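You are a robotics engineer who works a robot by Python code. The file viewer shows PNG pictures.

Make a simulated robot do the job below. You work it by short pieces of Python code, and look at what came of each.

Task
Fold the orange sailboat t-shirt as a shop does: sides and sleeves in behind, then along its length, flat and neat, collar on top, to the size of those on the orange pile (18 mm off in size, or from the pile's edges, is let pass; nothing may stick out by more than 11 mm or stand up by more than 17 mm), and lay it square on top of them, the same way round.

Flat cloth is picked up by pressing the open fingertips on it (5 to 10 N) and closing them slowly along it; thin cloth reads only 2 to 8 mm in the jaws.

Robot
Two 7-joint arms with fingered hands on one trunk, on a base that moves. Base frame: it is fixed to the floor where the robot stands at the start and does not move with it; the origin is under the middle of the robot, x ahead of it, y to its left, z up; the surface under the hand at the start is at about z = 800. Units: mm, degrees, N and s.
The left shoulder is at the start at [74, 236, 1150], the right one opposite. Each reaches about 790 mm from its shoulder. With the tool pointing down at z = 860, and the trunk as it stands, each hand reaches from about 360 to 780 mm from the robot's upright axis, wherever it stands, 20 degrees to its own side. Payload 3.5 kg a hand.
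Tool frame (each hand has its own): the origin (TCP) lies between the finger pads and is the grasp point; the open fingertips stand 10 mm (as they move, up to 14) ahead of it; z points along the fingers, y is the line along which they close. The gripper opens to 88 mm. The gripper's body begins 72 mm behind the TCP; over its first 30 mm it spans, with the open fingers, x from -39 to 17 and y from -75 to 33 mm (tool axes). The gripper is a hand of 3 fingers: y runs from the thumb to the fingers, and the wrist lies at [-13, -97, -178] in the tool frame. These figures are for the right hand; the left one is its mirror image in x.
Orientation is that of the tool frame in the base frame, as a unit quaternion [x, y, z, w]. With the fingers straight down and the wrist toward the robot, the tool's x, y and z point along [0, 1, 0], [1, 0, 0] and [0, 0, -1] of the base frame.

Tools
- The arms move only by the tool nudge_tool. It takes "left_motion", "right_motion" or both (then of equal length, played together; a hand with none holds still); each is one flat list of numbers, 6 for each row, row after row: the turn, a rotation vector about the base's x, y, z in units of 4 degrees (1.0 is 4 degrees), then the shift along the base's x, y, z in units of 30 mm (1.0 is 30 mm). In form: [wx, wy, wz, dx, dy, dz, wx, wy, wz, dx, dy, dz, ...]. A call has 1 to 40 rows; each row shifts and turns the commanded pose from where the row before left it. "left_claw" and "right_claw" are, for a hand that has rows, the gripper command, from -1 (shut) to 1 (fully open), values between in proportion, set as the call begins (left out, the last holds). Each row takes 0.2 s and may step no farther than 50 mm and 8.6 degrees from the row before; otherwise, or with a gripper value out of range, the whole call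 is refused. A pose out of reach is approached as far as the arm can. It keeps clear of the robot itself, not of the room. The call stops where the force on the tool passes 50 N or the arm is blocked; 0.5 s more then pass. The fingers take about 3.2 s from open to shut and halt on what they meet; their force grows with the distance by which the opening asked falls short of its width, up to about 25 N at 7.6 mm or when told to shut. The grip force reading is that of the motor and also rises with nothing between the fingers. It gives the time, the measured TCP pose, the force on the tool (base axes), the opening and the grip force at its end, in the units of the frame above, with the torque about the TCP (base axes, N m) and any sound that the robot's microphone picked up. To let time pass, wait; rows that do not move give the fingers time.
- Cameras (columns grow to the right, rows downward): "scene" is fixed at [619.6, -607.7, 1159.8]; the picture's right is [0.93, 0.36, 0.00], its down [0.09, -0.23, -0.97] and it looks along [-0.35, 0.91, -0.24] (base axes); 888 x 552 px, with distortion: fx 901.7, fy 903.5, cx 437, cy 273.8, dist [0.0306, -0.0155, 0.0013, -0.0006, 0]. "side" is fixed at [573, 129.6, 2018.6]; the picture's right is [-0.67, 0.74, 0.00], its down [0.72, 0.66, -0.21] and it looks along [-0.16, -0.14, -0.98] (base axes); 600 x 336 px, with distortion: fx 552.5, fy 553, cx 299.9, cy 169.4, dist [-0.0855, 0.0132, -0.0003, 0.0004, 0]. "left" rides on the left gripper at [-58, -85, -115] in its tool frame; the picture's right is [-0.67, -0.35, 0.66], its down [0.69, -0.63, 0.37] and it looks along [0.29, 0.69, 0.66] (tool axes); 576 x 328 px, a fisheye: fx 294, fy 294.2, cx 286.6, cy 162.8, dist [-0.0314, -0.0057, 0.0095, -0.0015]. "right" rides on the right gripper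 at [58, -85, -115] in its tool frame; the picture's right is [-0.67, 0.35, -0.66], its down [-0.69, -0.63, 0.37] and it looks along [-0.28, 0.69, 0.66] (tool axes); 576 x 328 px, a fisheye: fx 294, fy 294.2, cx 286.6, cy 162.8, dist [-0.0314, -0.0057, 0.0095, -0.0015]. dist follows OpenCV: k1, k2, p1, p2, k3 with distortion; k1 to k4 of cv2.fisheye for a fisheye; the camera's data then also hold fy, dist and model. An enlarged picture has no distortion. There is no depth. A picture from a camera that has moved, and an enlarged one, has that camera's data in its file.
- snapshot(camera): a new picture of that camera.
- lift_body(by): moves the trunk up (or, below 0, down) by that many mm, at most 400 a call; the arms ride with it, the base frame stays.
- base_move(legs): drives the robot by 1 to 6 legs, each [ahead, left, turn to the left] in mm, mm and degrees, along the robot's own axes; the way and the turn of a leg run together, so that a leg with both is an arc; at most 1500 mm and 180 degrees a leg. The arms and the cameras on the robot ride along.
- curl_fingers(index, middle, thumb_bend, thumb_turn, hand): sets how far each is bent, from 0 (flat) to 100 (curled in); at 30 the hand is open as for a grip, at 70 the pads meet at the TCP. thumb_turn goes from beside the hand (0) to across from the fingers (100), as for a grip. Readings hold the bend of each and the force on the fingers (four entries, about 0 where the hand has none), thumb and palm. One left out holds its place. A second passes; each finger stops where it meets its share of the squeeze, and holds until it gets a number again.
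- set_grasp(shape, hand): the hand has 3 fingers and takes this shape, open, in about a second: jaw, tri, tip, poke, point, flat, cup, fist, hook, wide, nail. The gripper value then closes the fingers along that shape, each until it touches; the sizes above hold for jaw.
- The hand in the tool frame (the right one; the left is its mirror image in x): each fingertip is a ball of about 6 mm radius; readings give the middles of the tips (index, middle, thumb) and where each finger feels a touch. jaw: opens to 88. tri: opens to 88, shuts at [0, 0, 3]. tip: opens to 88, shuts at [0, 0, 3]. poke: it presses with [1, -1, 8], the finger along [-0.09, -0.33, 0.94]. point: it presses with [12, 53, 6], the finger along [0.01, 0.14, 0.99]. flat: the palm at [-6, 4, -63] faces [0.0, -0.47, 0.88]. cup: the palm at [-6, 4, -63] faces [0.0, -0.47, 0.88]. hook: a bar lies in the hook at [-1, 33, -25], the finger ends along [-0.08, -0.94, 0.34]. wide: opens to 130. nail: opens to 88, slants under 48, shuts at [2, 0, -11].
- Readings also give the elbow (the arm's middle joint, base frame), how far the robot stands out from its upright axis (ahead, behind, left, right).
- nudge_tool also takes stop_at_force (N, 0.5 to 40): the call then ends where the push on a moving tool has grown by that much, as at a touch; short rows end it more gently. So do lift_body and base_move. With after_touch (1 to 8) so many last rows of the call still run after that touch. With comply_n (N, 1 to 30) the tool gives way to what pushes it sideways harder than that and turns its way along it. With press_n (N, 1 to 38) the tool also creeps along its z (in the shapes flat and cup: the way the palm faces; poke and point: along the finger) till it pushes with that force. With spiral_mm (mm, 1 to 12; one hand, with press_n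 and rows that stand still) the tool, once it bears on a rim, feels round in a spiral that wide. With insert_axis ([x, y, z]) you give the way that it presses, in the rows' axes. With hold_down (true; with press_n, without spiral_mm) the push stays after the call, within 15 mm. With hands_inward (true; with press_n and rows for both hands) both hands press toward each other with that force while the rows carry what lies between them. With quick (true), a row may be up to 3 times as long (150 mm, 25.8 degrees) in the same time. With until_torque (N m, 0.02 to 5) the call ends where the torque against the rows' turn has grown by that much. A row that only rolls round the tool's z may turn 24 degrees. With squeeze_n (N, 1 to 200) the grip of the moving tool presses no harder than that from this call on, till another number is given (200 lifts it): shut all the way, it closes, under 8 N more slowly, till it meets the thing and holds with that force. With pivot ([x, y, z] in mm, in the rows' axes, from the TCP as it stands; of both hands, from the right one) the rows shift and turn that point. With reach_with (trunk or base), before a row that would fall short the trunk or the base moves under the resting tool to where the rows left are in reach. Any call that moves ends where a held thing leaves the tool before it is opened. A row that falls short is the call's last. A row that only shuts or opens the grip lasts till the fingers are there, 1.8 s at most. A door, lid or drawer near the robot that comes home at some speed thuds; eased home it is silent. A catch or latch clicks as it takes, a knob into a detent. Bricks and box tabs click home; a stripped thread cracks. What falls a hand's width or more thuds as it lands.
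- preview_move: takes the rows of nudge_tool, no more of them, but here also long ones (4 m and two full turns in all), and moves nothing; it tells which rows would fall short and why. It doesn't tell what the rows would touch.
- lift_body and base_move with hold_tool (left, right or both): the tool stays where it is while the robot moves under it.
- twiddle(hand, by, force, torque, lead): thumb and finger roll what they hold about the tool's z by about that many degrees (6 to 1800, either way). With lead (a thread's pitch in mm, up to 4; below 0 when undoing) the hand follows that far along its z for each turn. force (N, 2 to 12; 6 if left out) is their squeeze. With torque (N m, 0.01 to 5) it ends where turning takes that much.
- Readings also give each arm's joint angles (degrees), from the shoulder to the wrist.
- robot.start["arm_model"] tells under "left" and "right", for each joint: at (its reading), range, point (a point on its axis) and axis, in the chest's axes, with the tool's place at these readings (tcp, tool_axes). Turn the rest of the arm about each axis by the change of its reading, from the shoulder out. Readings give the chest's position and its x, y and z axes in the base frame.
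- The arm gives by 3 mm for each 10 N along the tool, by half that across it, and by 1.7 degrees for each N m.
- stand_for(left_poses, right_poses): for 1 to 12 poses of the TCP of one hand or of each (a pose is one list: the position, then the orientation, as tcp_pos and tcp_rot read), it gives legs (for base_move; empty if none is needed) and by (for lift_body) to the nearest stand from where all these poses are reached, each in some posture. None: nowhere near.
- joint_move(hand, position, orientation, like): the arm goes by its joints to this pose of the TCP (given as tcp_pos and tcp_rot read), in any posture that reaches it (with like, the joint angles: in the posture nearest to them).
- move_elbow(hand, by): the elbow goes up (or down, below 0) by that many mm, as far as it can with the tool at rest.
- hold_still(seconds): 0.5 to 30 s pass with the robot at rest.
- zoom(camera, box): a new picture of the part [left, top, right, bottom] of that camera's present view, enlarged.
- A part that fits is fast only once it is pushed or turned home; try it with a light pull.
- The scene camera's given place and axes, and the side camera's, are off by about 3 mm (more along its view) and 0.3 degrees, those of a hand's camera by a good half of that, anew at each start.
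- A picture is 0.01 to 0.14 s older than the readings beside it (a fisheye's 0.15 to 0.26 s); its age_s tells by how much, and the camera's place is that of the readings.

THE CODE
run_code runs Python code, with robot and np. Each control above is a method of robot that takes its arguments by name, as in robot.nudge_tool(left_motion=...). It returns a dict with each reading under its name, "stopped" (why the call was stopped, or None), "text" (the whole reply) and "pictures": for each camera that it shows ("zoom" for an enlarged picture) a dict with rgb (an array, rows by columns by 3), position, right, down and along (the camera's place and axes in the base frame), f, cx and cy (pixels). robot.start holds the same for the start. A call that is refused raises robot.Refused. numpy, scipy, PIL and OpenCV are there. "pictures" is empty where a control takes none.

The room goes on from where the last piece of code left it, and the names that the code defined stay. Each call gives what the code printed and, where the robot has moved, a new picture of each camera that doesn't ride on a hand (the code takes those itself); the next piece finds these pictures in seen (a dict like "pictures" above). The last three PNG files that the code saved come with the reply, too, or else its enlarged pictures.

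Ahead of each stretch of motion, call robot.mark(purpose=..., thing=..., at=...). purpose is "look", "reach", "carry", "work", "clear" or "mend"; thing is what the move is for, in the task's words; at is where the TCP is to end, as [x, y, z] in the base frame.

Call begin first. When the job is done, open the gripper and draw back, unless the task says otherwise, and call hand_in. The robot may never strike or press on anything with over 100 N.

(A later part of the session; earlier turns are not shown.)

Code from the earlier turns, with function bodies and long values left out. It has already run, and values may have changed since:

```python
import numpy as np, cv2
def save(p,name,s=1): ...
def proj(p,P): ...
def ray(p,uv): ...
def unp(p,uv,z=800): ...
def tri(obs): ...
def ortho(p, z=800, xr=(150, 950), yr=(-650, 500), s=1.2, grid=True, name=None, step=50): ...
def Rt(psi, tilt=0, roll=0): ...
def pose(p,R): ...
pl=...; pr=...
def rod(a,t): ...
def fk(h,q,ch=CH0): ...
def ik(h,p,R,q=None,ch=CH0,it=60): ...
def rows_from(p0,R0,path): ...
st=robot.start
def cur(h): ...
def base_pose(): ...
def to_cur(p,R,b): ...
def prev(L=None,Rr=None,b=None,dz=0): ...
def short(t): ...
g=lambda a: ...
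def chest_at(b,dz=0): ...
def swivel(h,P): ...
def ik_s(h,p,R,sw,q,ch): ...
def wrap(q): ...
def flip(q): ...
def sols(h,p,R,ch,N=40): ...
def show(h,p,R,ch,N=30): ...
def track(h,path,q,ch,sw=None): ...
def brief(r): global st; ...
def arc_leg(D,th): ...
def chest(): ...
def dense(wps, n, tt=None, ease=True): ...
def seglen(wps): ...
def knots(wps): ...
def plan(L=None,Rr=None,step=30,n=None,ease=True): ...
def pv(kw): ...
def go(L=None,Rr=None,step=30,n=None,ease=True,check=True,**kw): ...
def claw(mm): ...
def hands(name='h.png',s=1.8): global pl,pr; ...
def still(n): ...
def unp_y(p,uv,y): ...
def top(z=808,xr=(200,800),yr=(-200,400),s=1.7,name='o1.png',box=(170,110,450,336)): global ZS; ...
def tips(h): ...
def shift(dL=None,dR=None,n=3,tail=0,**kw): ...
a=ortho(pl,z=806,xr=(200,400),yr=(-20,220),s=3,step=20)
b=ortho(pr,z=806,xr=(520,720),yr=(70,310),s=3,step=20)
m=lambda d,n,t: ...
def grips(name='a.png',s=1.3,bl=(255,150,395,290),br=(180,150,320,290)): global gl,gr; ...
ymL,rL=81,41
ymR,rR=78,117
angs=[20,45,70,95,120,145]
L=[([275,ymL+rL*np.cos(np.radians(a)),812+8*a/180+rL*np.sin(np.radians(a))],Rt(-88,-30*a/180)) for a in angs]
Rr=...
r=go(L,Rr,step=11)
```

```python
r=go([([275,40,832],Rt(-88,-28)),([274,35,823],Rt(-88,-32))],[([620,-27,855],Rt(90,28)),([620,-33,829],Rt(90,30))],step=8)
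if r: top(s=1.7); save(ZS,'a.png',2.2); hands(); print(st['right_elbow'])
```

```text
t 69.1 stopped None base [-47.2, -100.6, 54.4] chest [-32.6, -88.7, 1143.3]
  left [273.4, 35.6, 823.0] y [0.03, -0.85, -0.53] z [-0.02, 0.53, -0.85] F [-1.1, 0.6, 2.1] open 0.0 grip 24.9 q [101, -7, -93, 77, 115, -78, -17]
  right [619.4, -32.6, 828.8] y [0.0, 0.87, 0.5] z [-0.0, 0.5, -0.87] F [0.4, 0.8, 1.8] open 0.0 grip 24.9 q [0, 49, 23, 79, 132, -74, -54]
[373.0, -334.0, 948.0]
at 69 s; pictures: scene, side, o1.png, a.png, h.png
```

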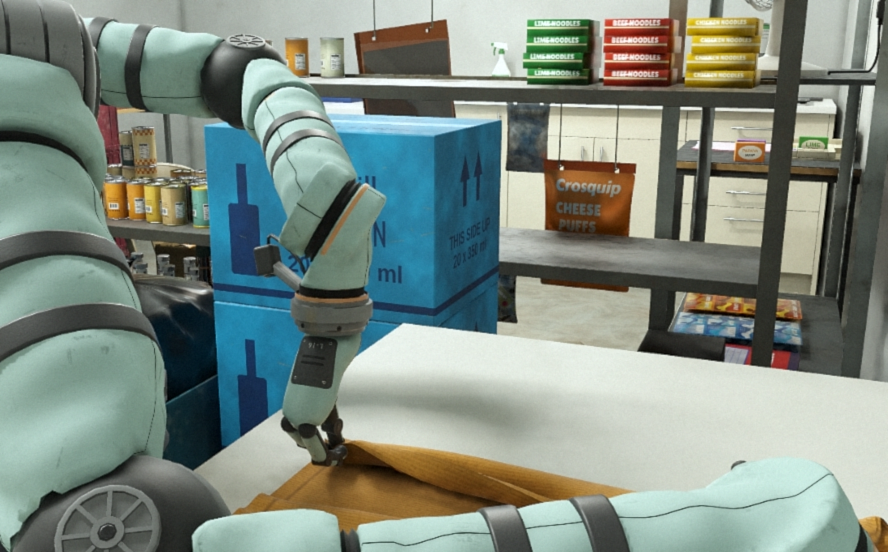

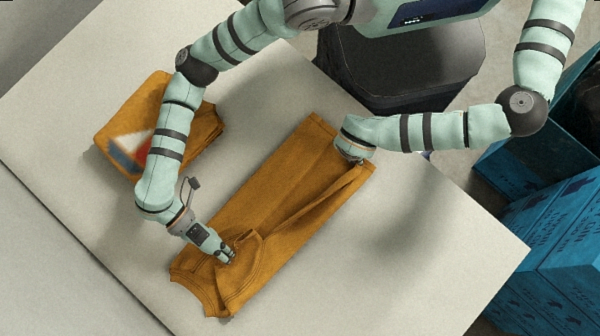

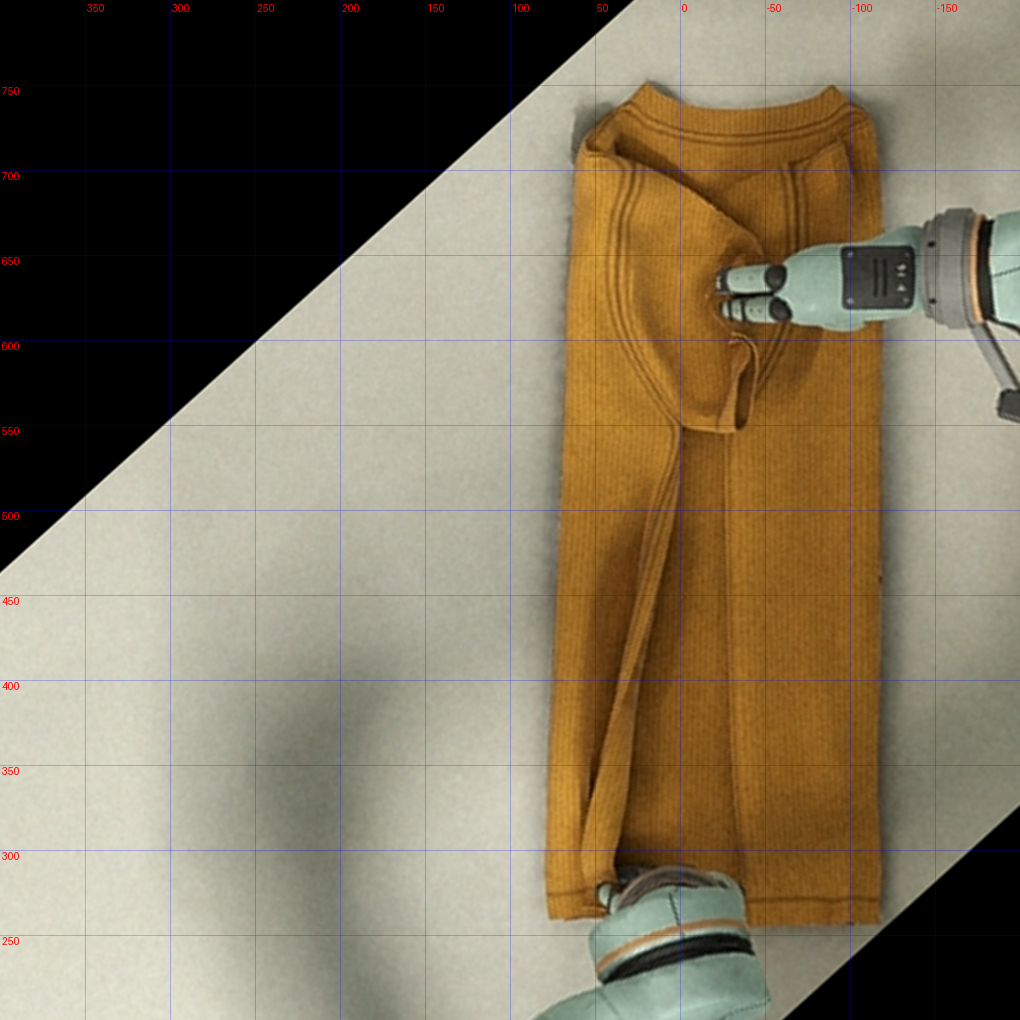

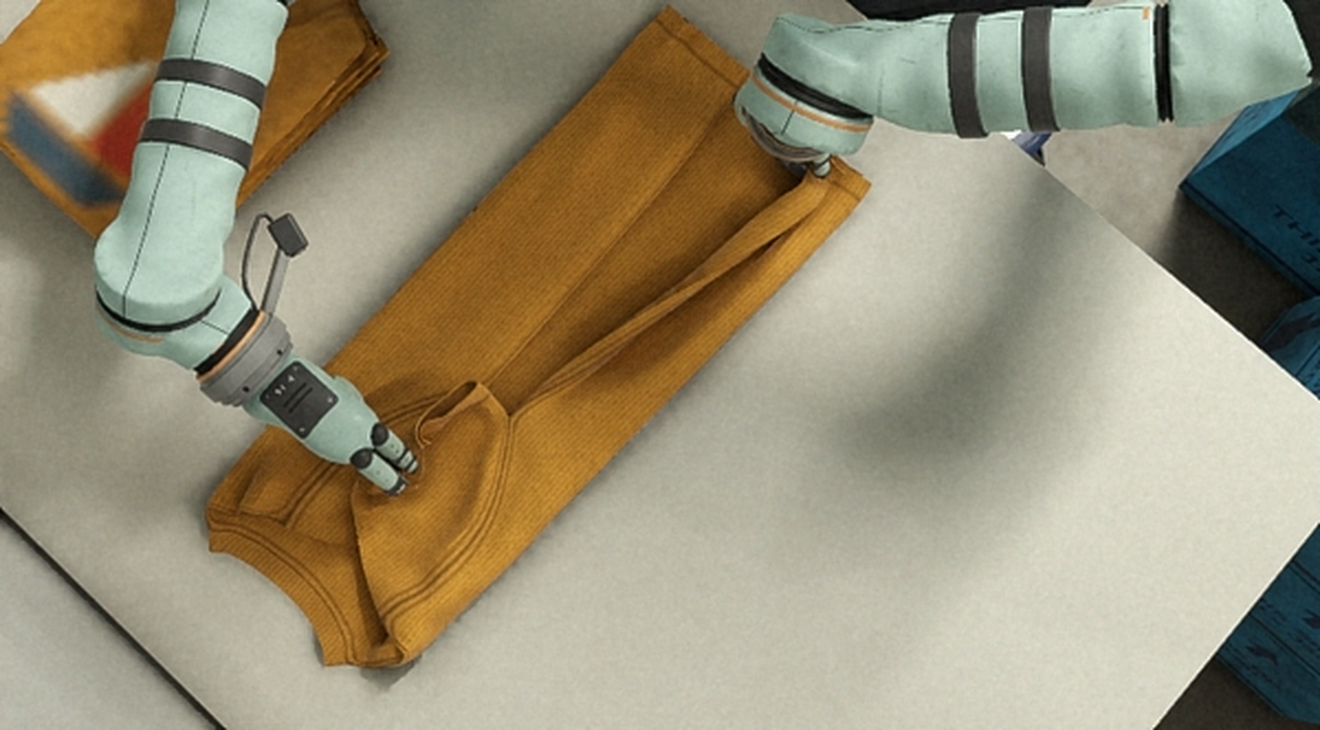

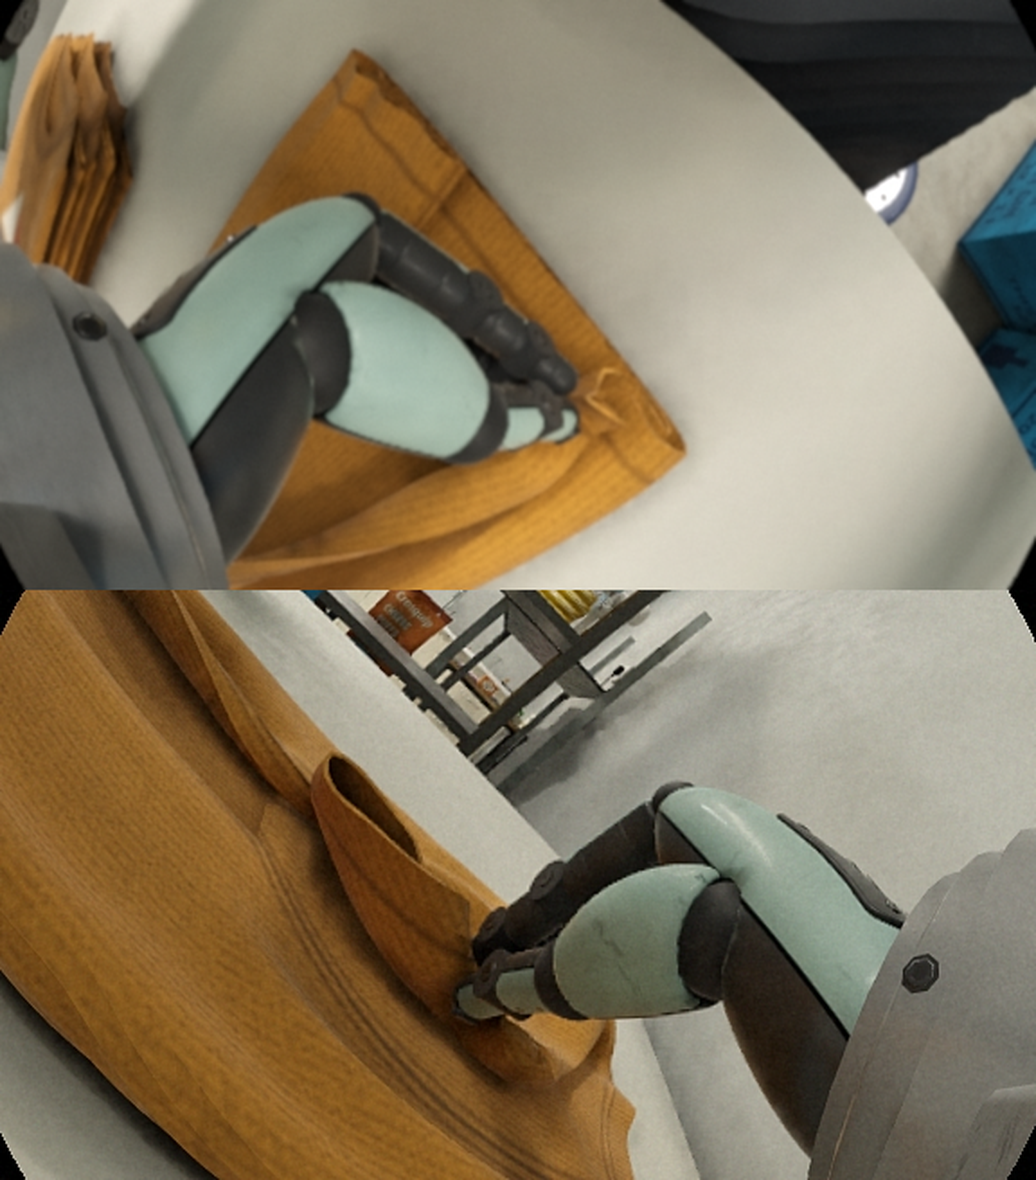

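```python
r=go(None,[([620,-14,829],Rt(90,30))],step=5)
if r: top(s=1.7); save(ZS,'a.png',2.2); hands()
```

```text
t 70.5 stopped None base [-47.2, -100.6, 54.4] chest [-32.6, -88.7, 1143.3]
  left [273.9, 35.4, 822.6] y [0.03, -0.85, -0.53] z [-0.02, 0.53, -0.85] F [0.8, 0.4, 1.4] open 0.0 grip 25.1 q [101, -7, -93, 76, 115, -78, -17]
  right [620.8, -13.7, 829.5] y [-0.0, 0.86, 0.5] z [0.0, 0.5, -0.86] F [-0.8, 1.6, -0.8] open 0.0 grip 24.3 q [3, 49, 21, 79, 129, -72, -54]
at 71 s; pictures: scene, side, o1.png, a.png, h.png
```

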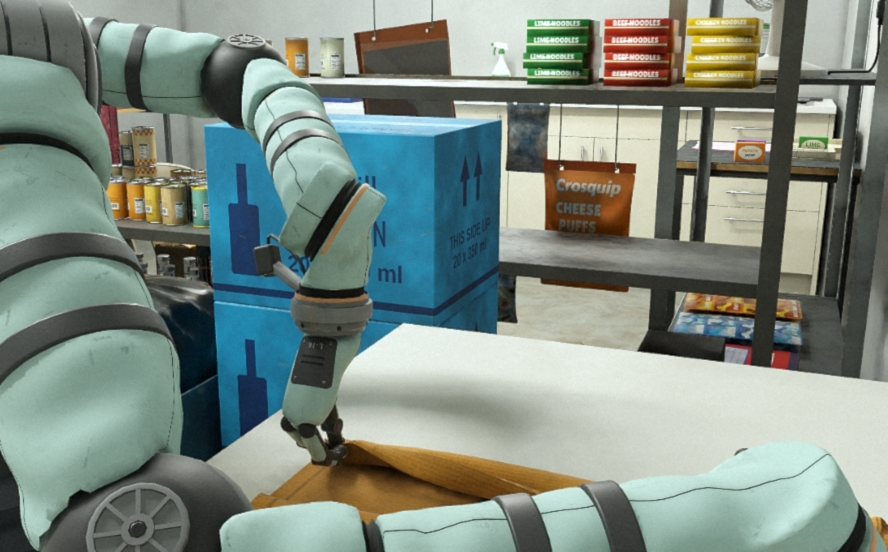

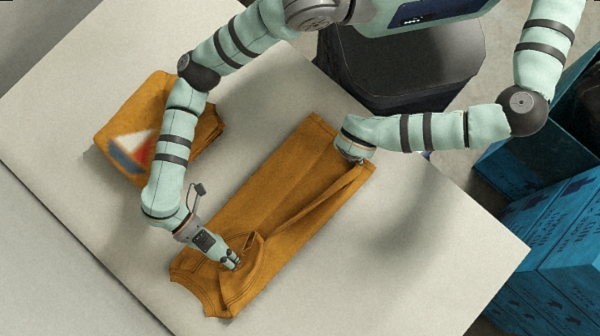

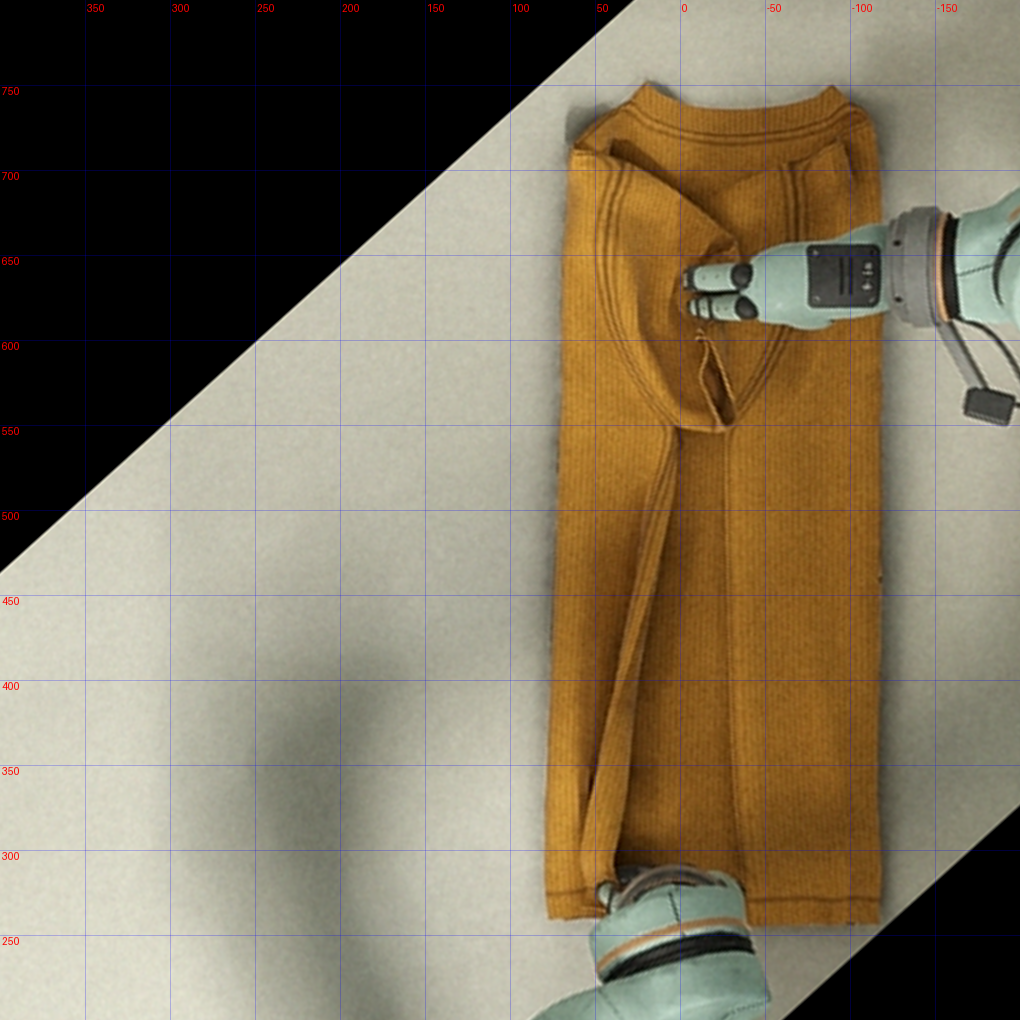

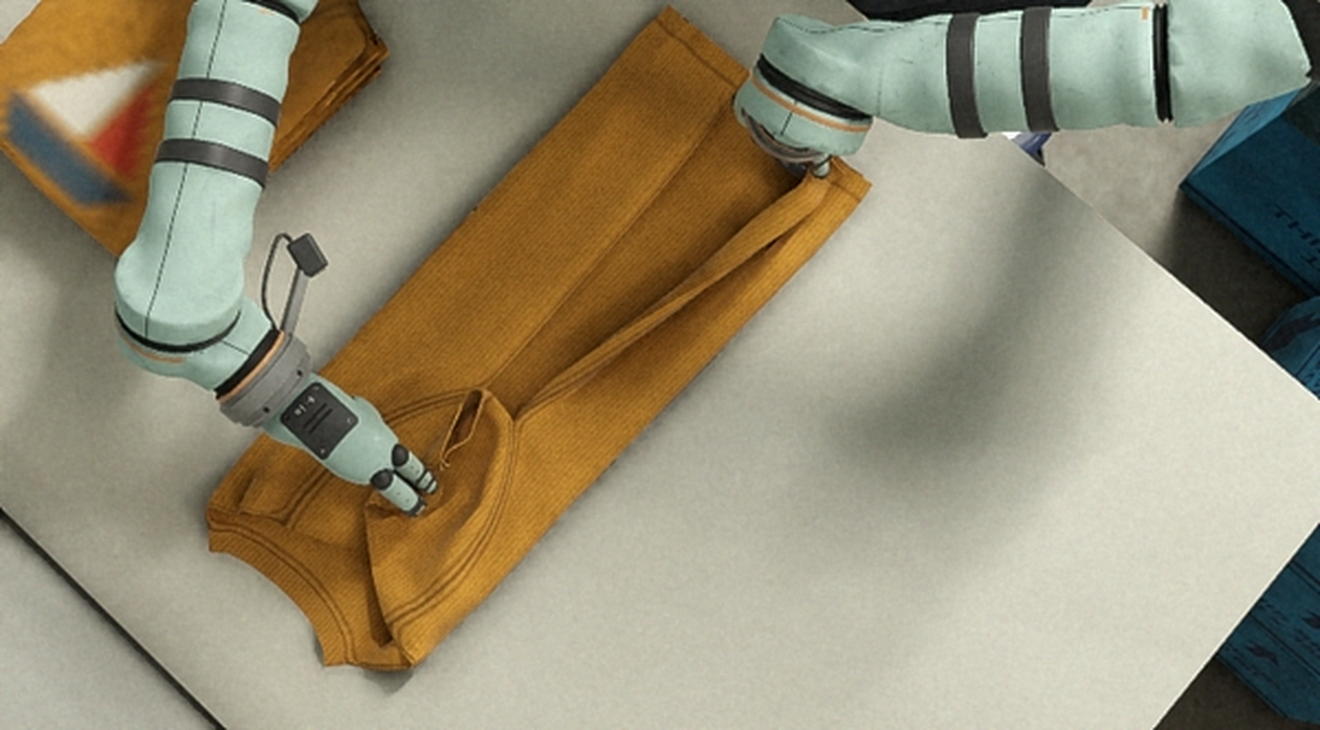

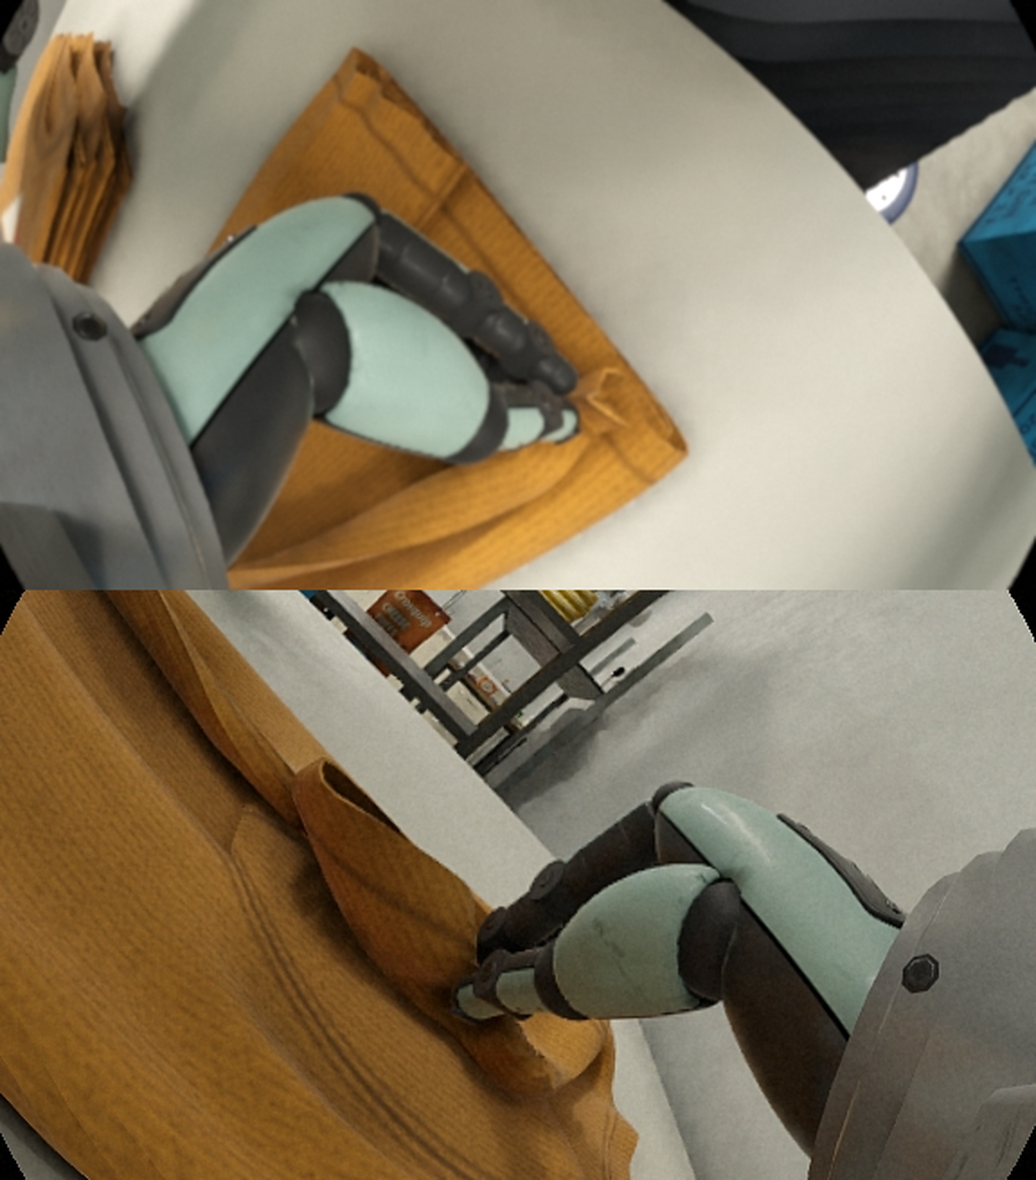

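```python
robot.mark(purpose='clear',thing='orange sailboat t-shirt, second side fold',at=[620,-60,835])
r=go([([274,32,829],Rt(-88,-5))],[([620,-28,837],Rt(90,5))],n=7,check=False,left_claw=claw(36),right_claw=claw(36))
print(tips('left'),tips('right'))
top(s=1.7); save(ZS,'a.png',2.2); hands()
```

```text
t 72.4 stopped None base [-47.2, -100.6, 54.4] chest [-32.7, -88.2, 1143.3]
  left [274.1, 31.8, 829.4] y [0.04, -1.0, -0.09] z [-0.01, 0.09, -1.0] F [-0.7, 0.5, -1.5] open 37.2 grip 0.1 q [86, 3, -82, 78, 122, -73, -37]
  right [620.5, -28.6, 836.7] y [-0.0, 1.0, 0.09] z [0.0, 0.09, -1.0] F [-1.3, 0.1, -1.6] open 35.2 grip 0.1 q [4, 65, 8, 86, 115, -72, -30]
[[269.8, 8.2, 824.5], [284.8, 9.1, 824.5], [273.6, 57.2, 829.2]] [[616.2, -5.2, 835.7], [629.7, -4.6, 836.5], [620.5, -52.5, 831.1]]
at 72 s; pictures: scene, side, o1.png, a.png, h.png
```

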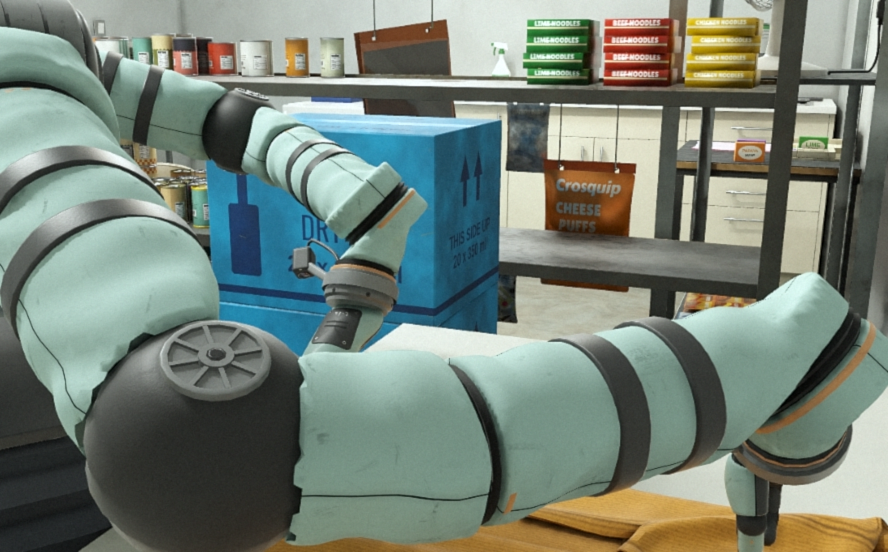

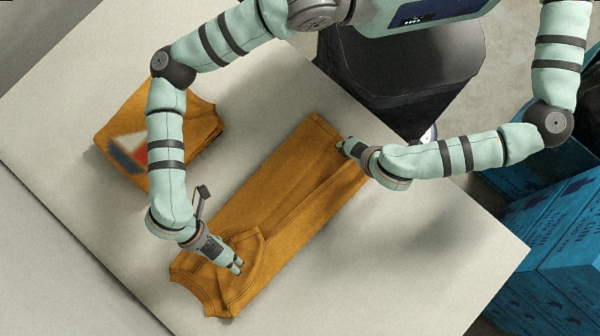

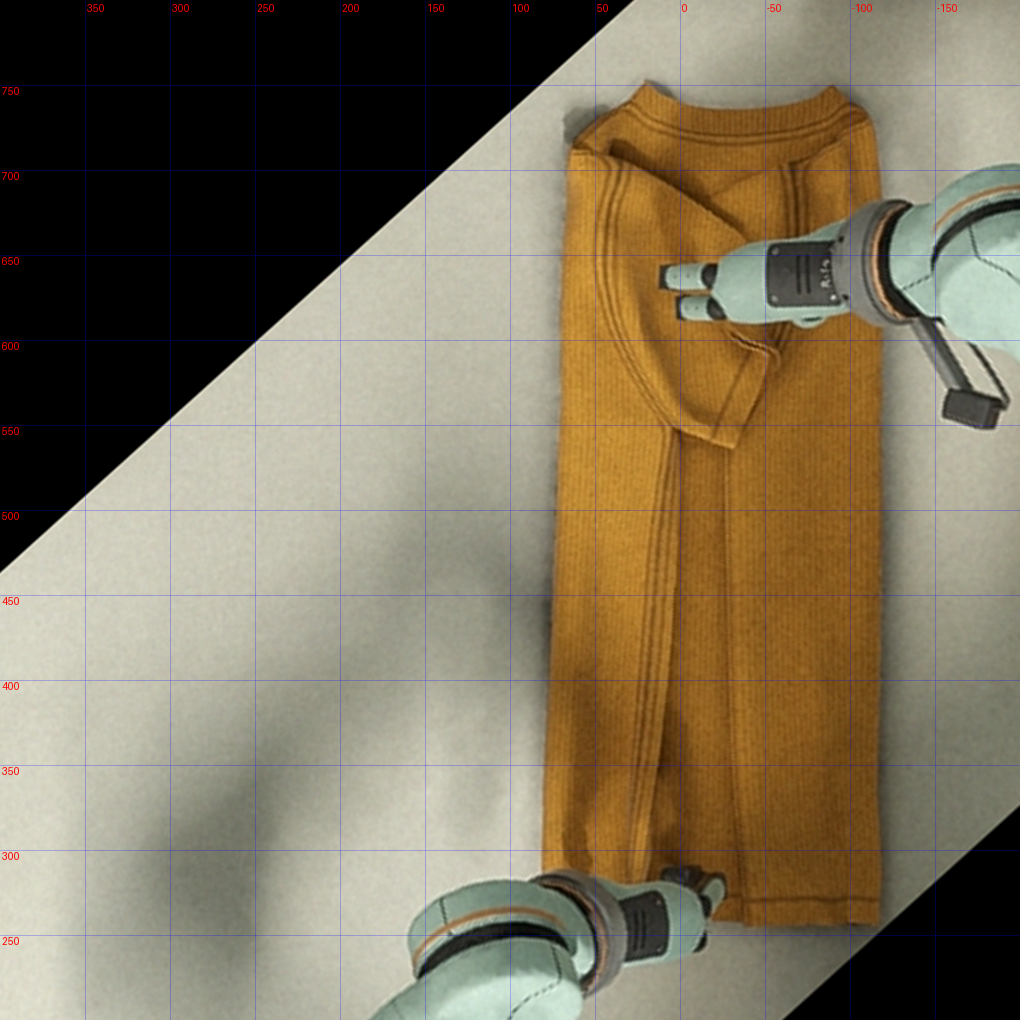

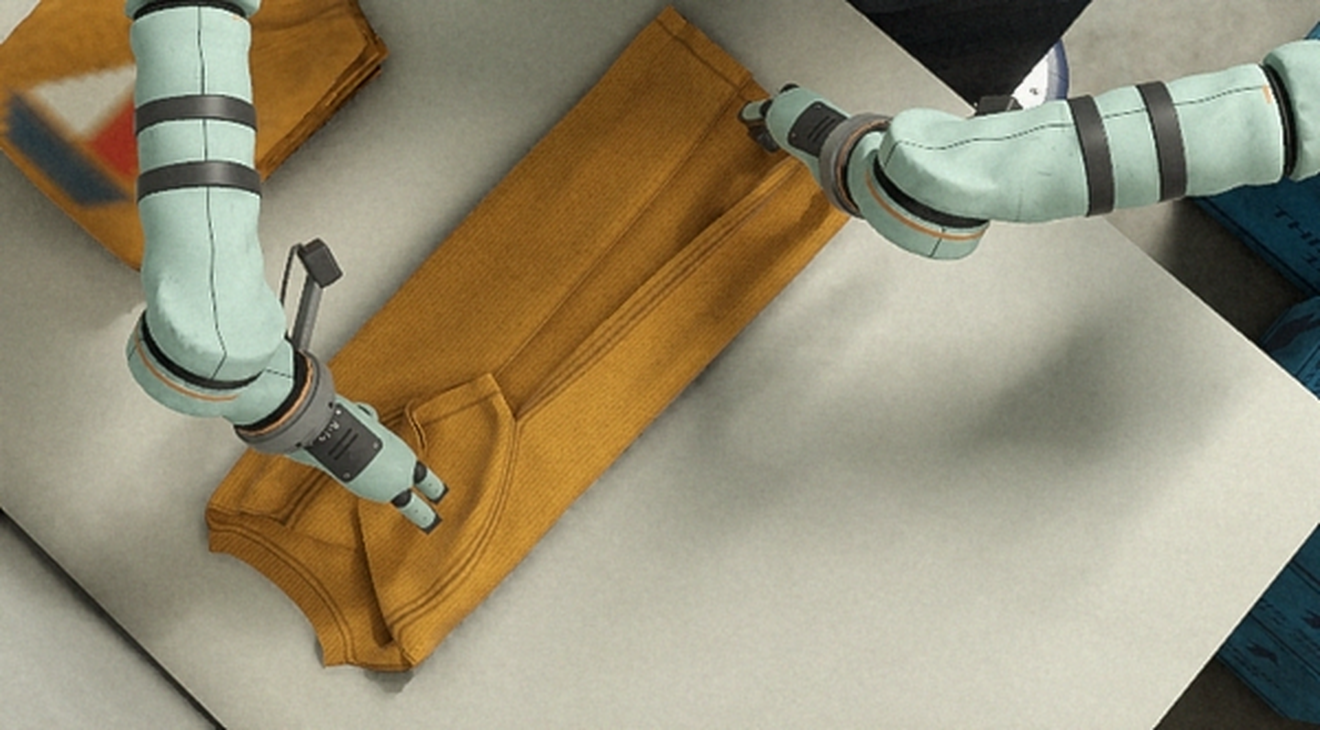

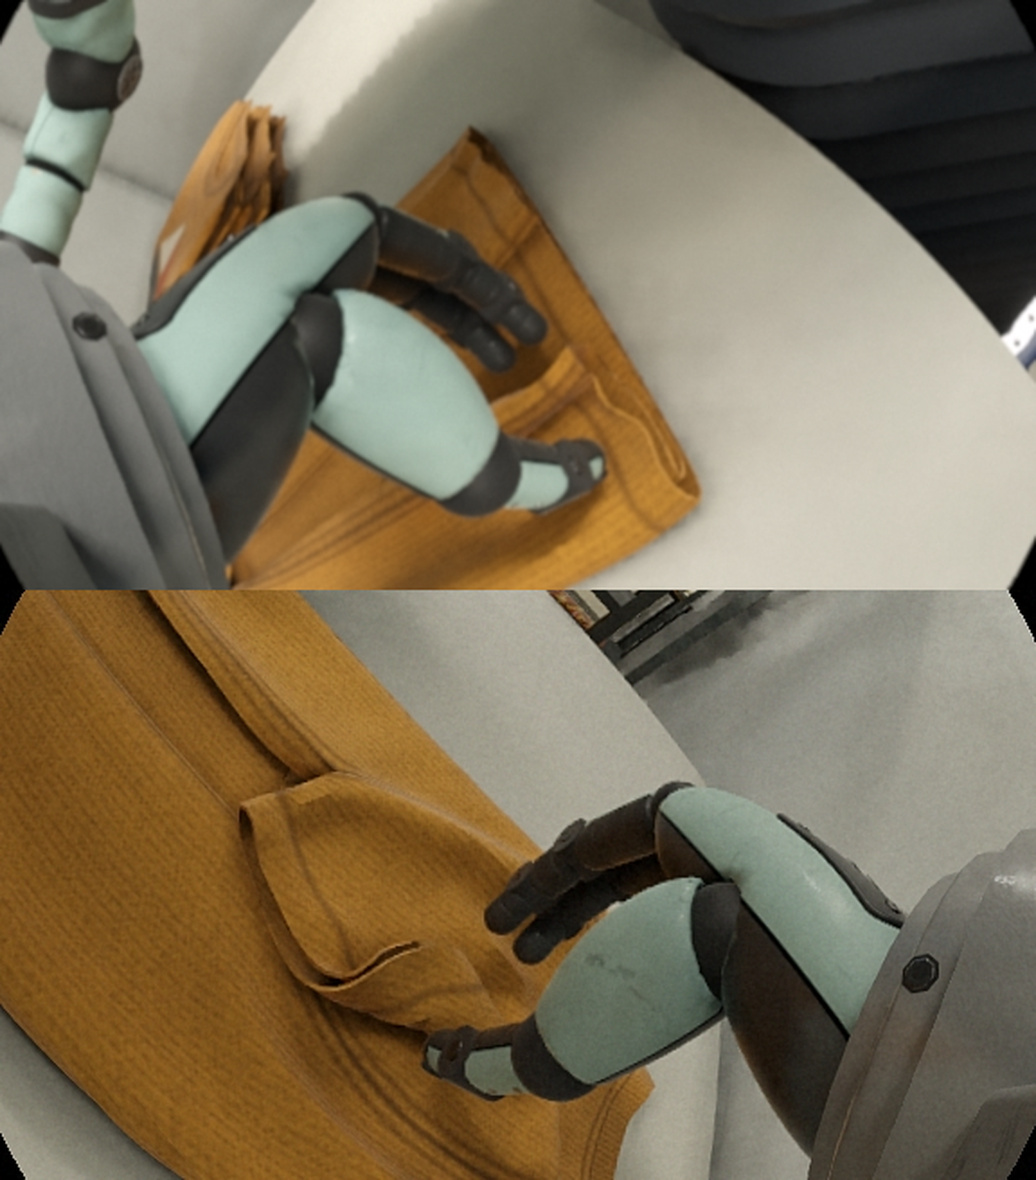

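```python
robot.mark(purpose='work',thing='orange sailboat t-shirt: brush the sleeve tip and flap flat',at=[614,-105,830])
r=go([([275,24,824],Rt(-88,3)),([276,-5,822],Rt(-88,3)),([276,-28,823],Rt(-88,3))],
     [([615,-40,833],Rt(90,-2)),([613,-75,830],Rt(90,-3)),([613,-108,829],Rt(90,-3))],step=8)
print(tips('left'),tips('right'), st['right_elbow'])
top(s=1.7); save(ZS,'a.png',2.2); hands()
```

```text
t 75.6 stopped None base [-47.2, -100.6, 54.4] chest [-32.9, -89.2, 1144.2]
  left [275.5, -28.1, 822.2] y [0.03, -1.0, 0.05] z [0.0, -0.05, -1.0] F [-2.0, -0.4, 0.1] open 37.2 grip 0.0 q [85, -2, -85, 76, 126, -64, -43]
  right [612.0, -107.3, 829.6] y [0.0, 1.0, -0.05] z [0.0, -0.05, -1.0] F [-0.8, 0.3, -0.6] open 35.2 grip 0.1 q [-9, 70, 15, 89, 118, -75, -31]
[[271.2, -52.2, 820.6], [286.2, -51.3, 820.6], [275.0, -3.0, 818.5]] [[607.7, -84.3, 825.4], [621.2, -83.5, 826.1], [611.9, -131.7, 827.3]] [402.0, -379.0, 1041.0]
at 76 s; pictures: scene, side, o1.png, a.png, h.png
```

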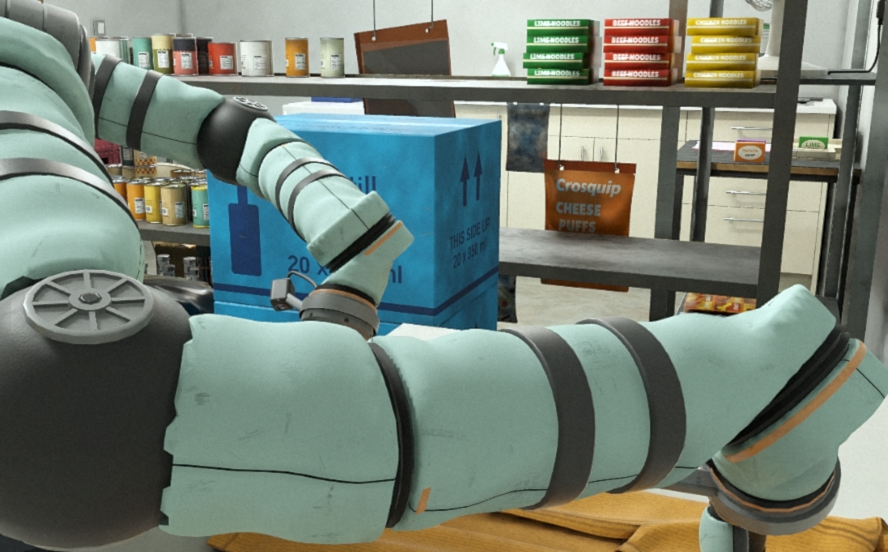

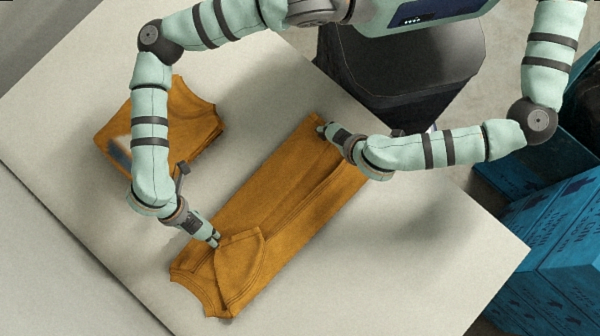

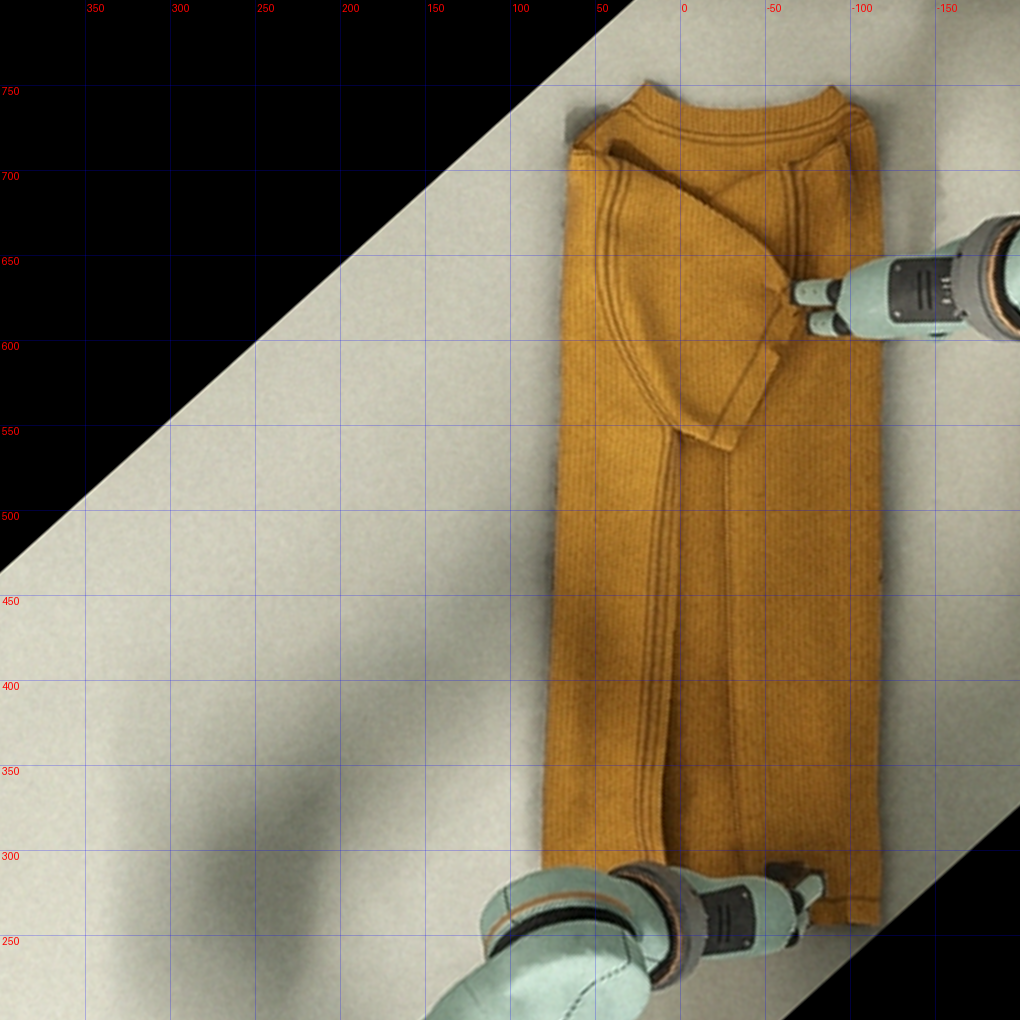

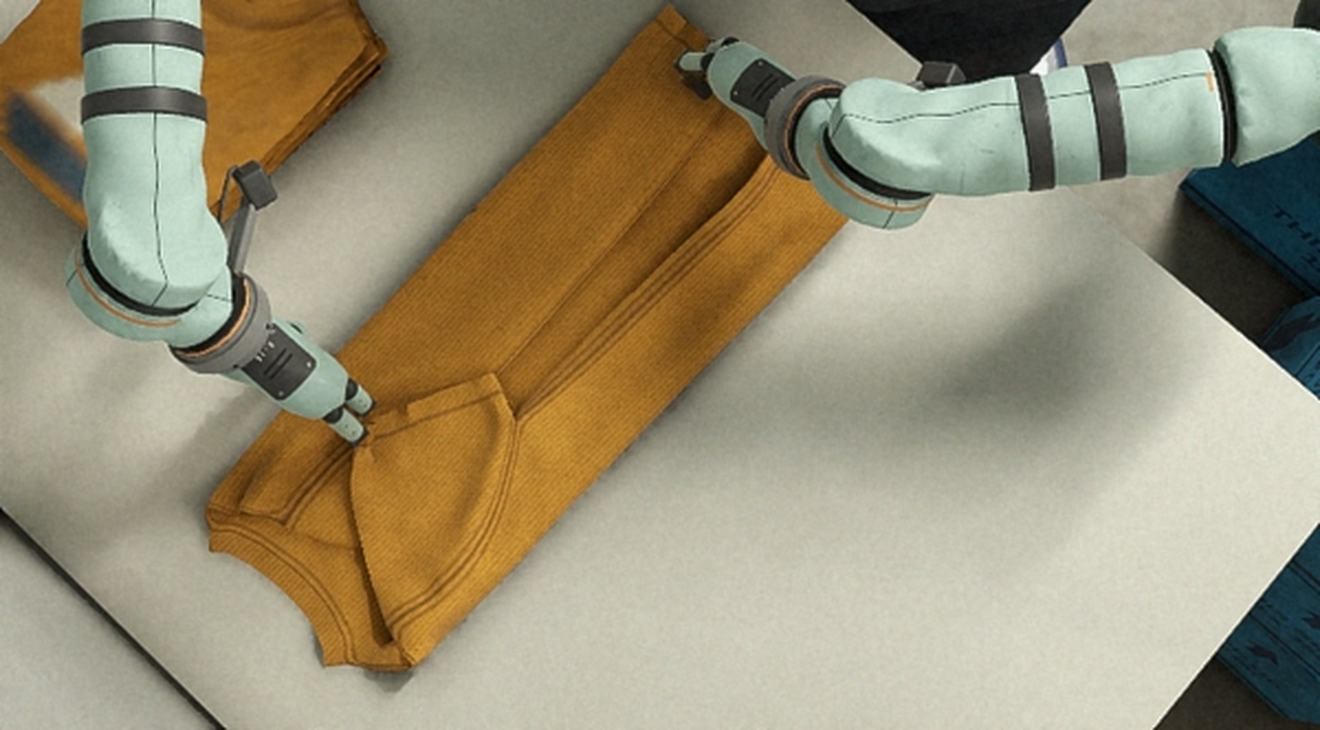

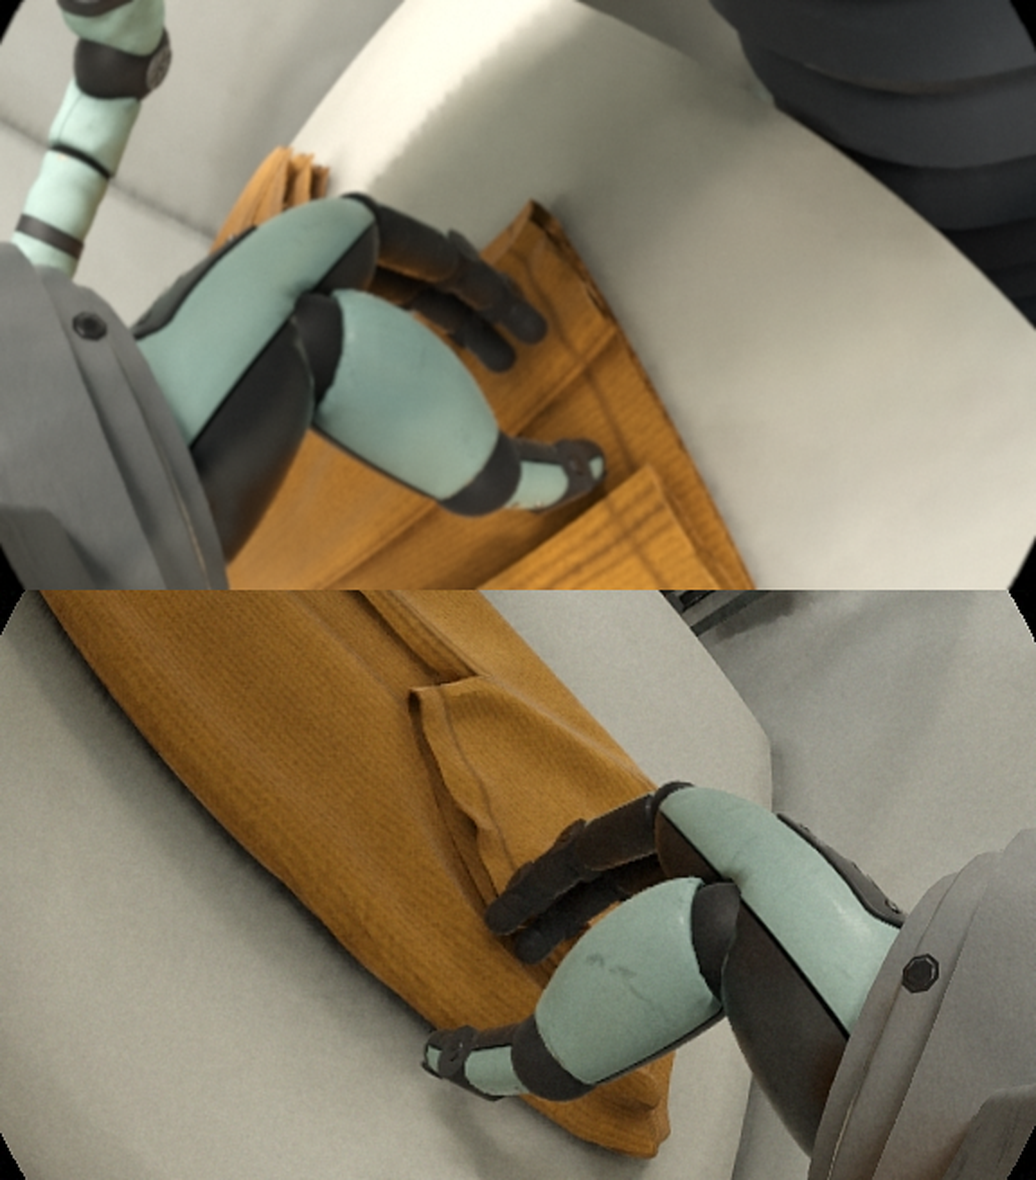

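```python
robot.mark(purpose='clear',thing='orange sailboat t-shirt',at=[610,-110,900])
r=go([([280,-24,860],Rt(-86)),([330,60,930],Rt(-65))],[([612,-110,865],Rt(88)),([610,-110,930],Rt(70))],step=25)
hands()
top(s=1.7)
z3=robot.zoom(camera='side',box=[160,220,300,330])['pictures']['zoom']
z6=robot.zoom(camera='scene',box=[520,420,888,552])['pictures']['zoom']
z7=robot.zoom(camera='right',box=[100,60,330,290])['pictures']['zoom']
save(z7,'a.png',1.8); save(z3,'b.png',2); save(z6,'c.png',1.4)
```

```text
t 77.5 stopped None base [-47.2, -100.6, 54.4] chest [-32.8, -88.9, 1143.8]
  left [330.2, 59.6, 930.8] y [0.42, -0.91, 0.0] z [-0.0, -0.0, -1.0] F [-2.2, -0.9, -2.0] open 37.2 grip 0.0 q [100, 10, -81, 78, 130, -60, -25]
  right [610.1, -110.4, 929.8] y [0.34, 0.94, -0.0] z [-0.0, -0.0, -1.0] F [-1.9, -0.6, -1.0] open 35.2 grip 0.1 q [-27, 77, 35, 103, 113, -67, -2]
at 78 s; pictures: scene, side, a.png, b.png, c.png
```

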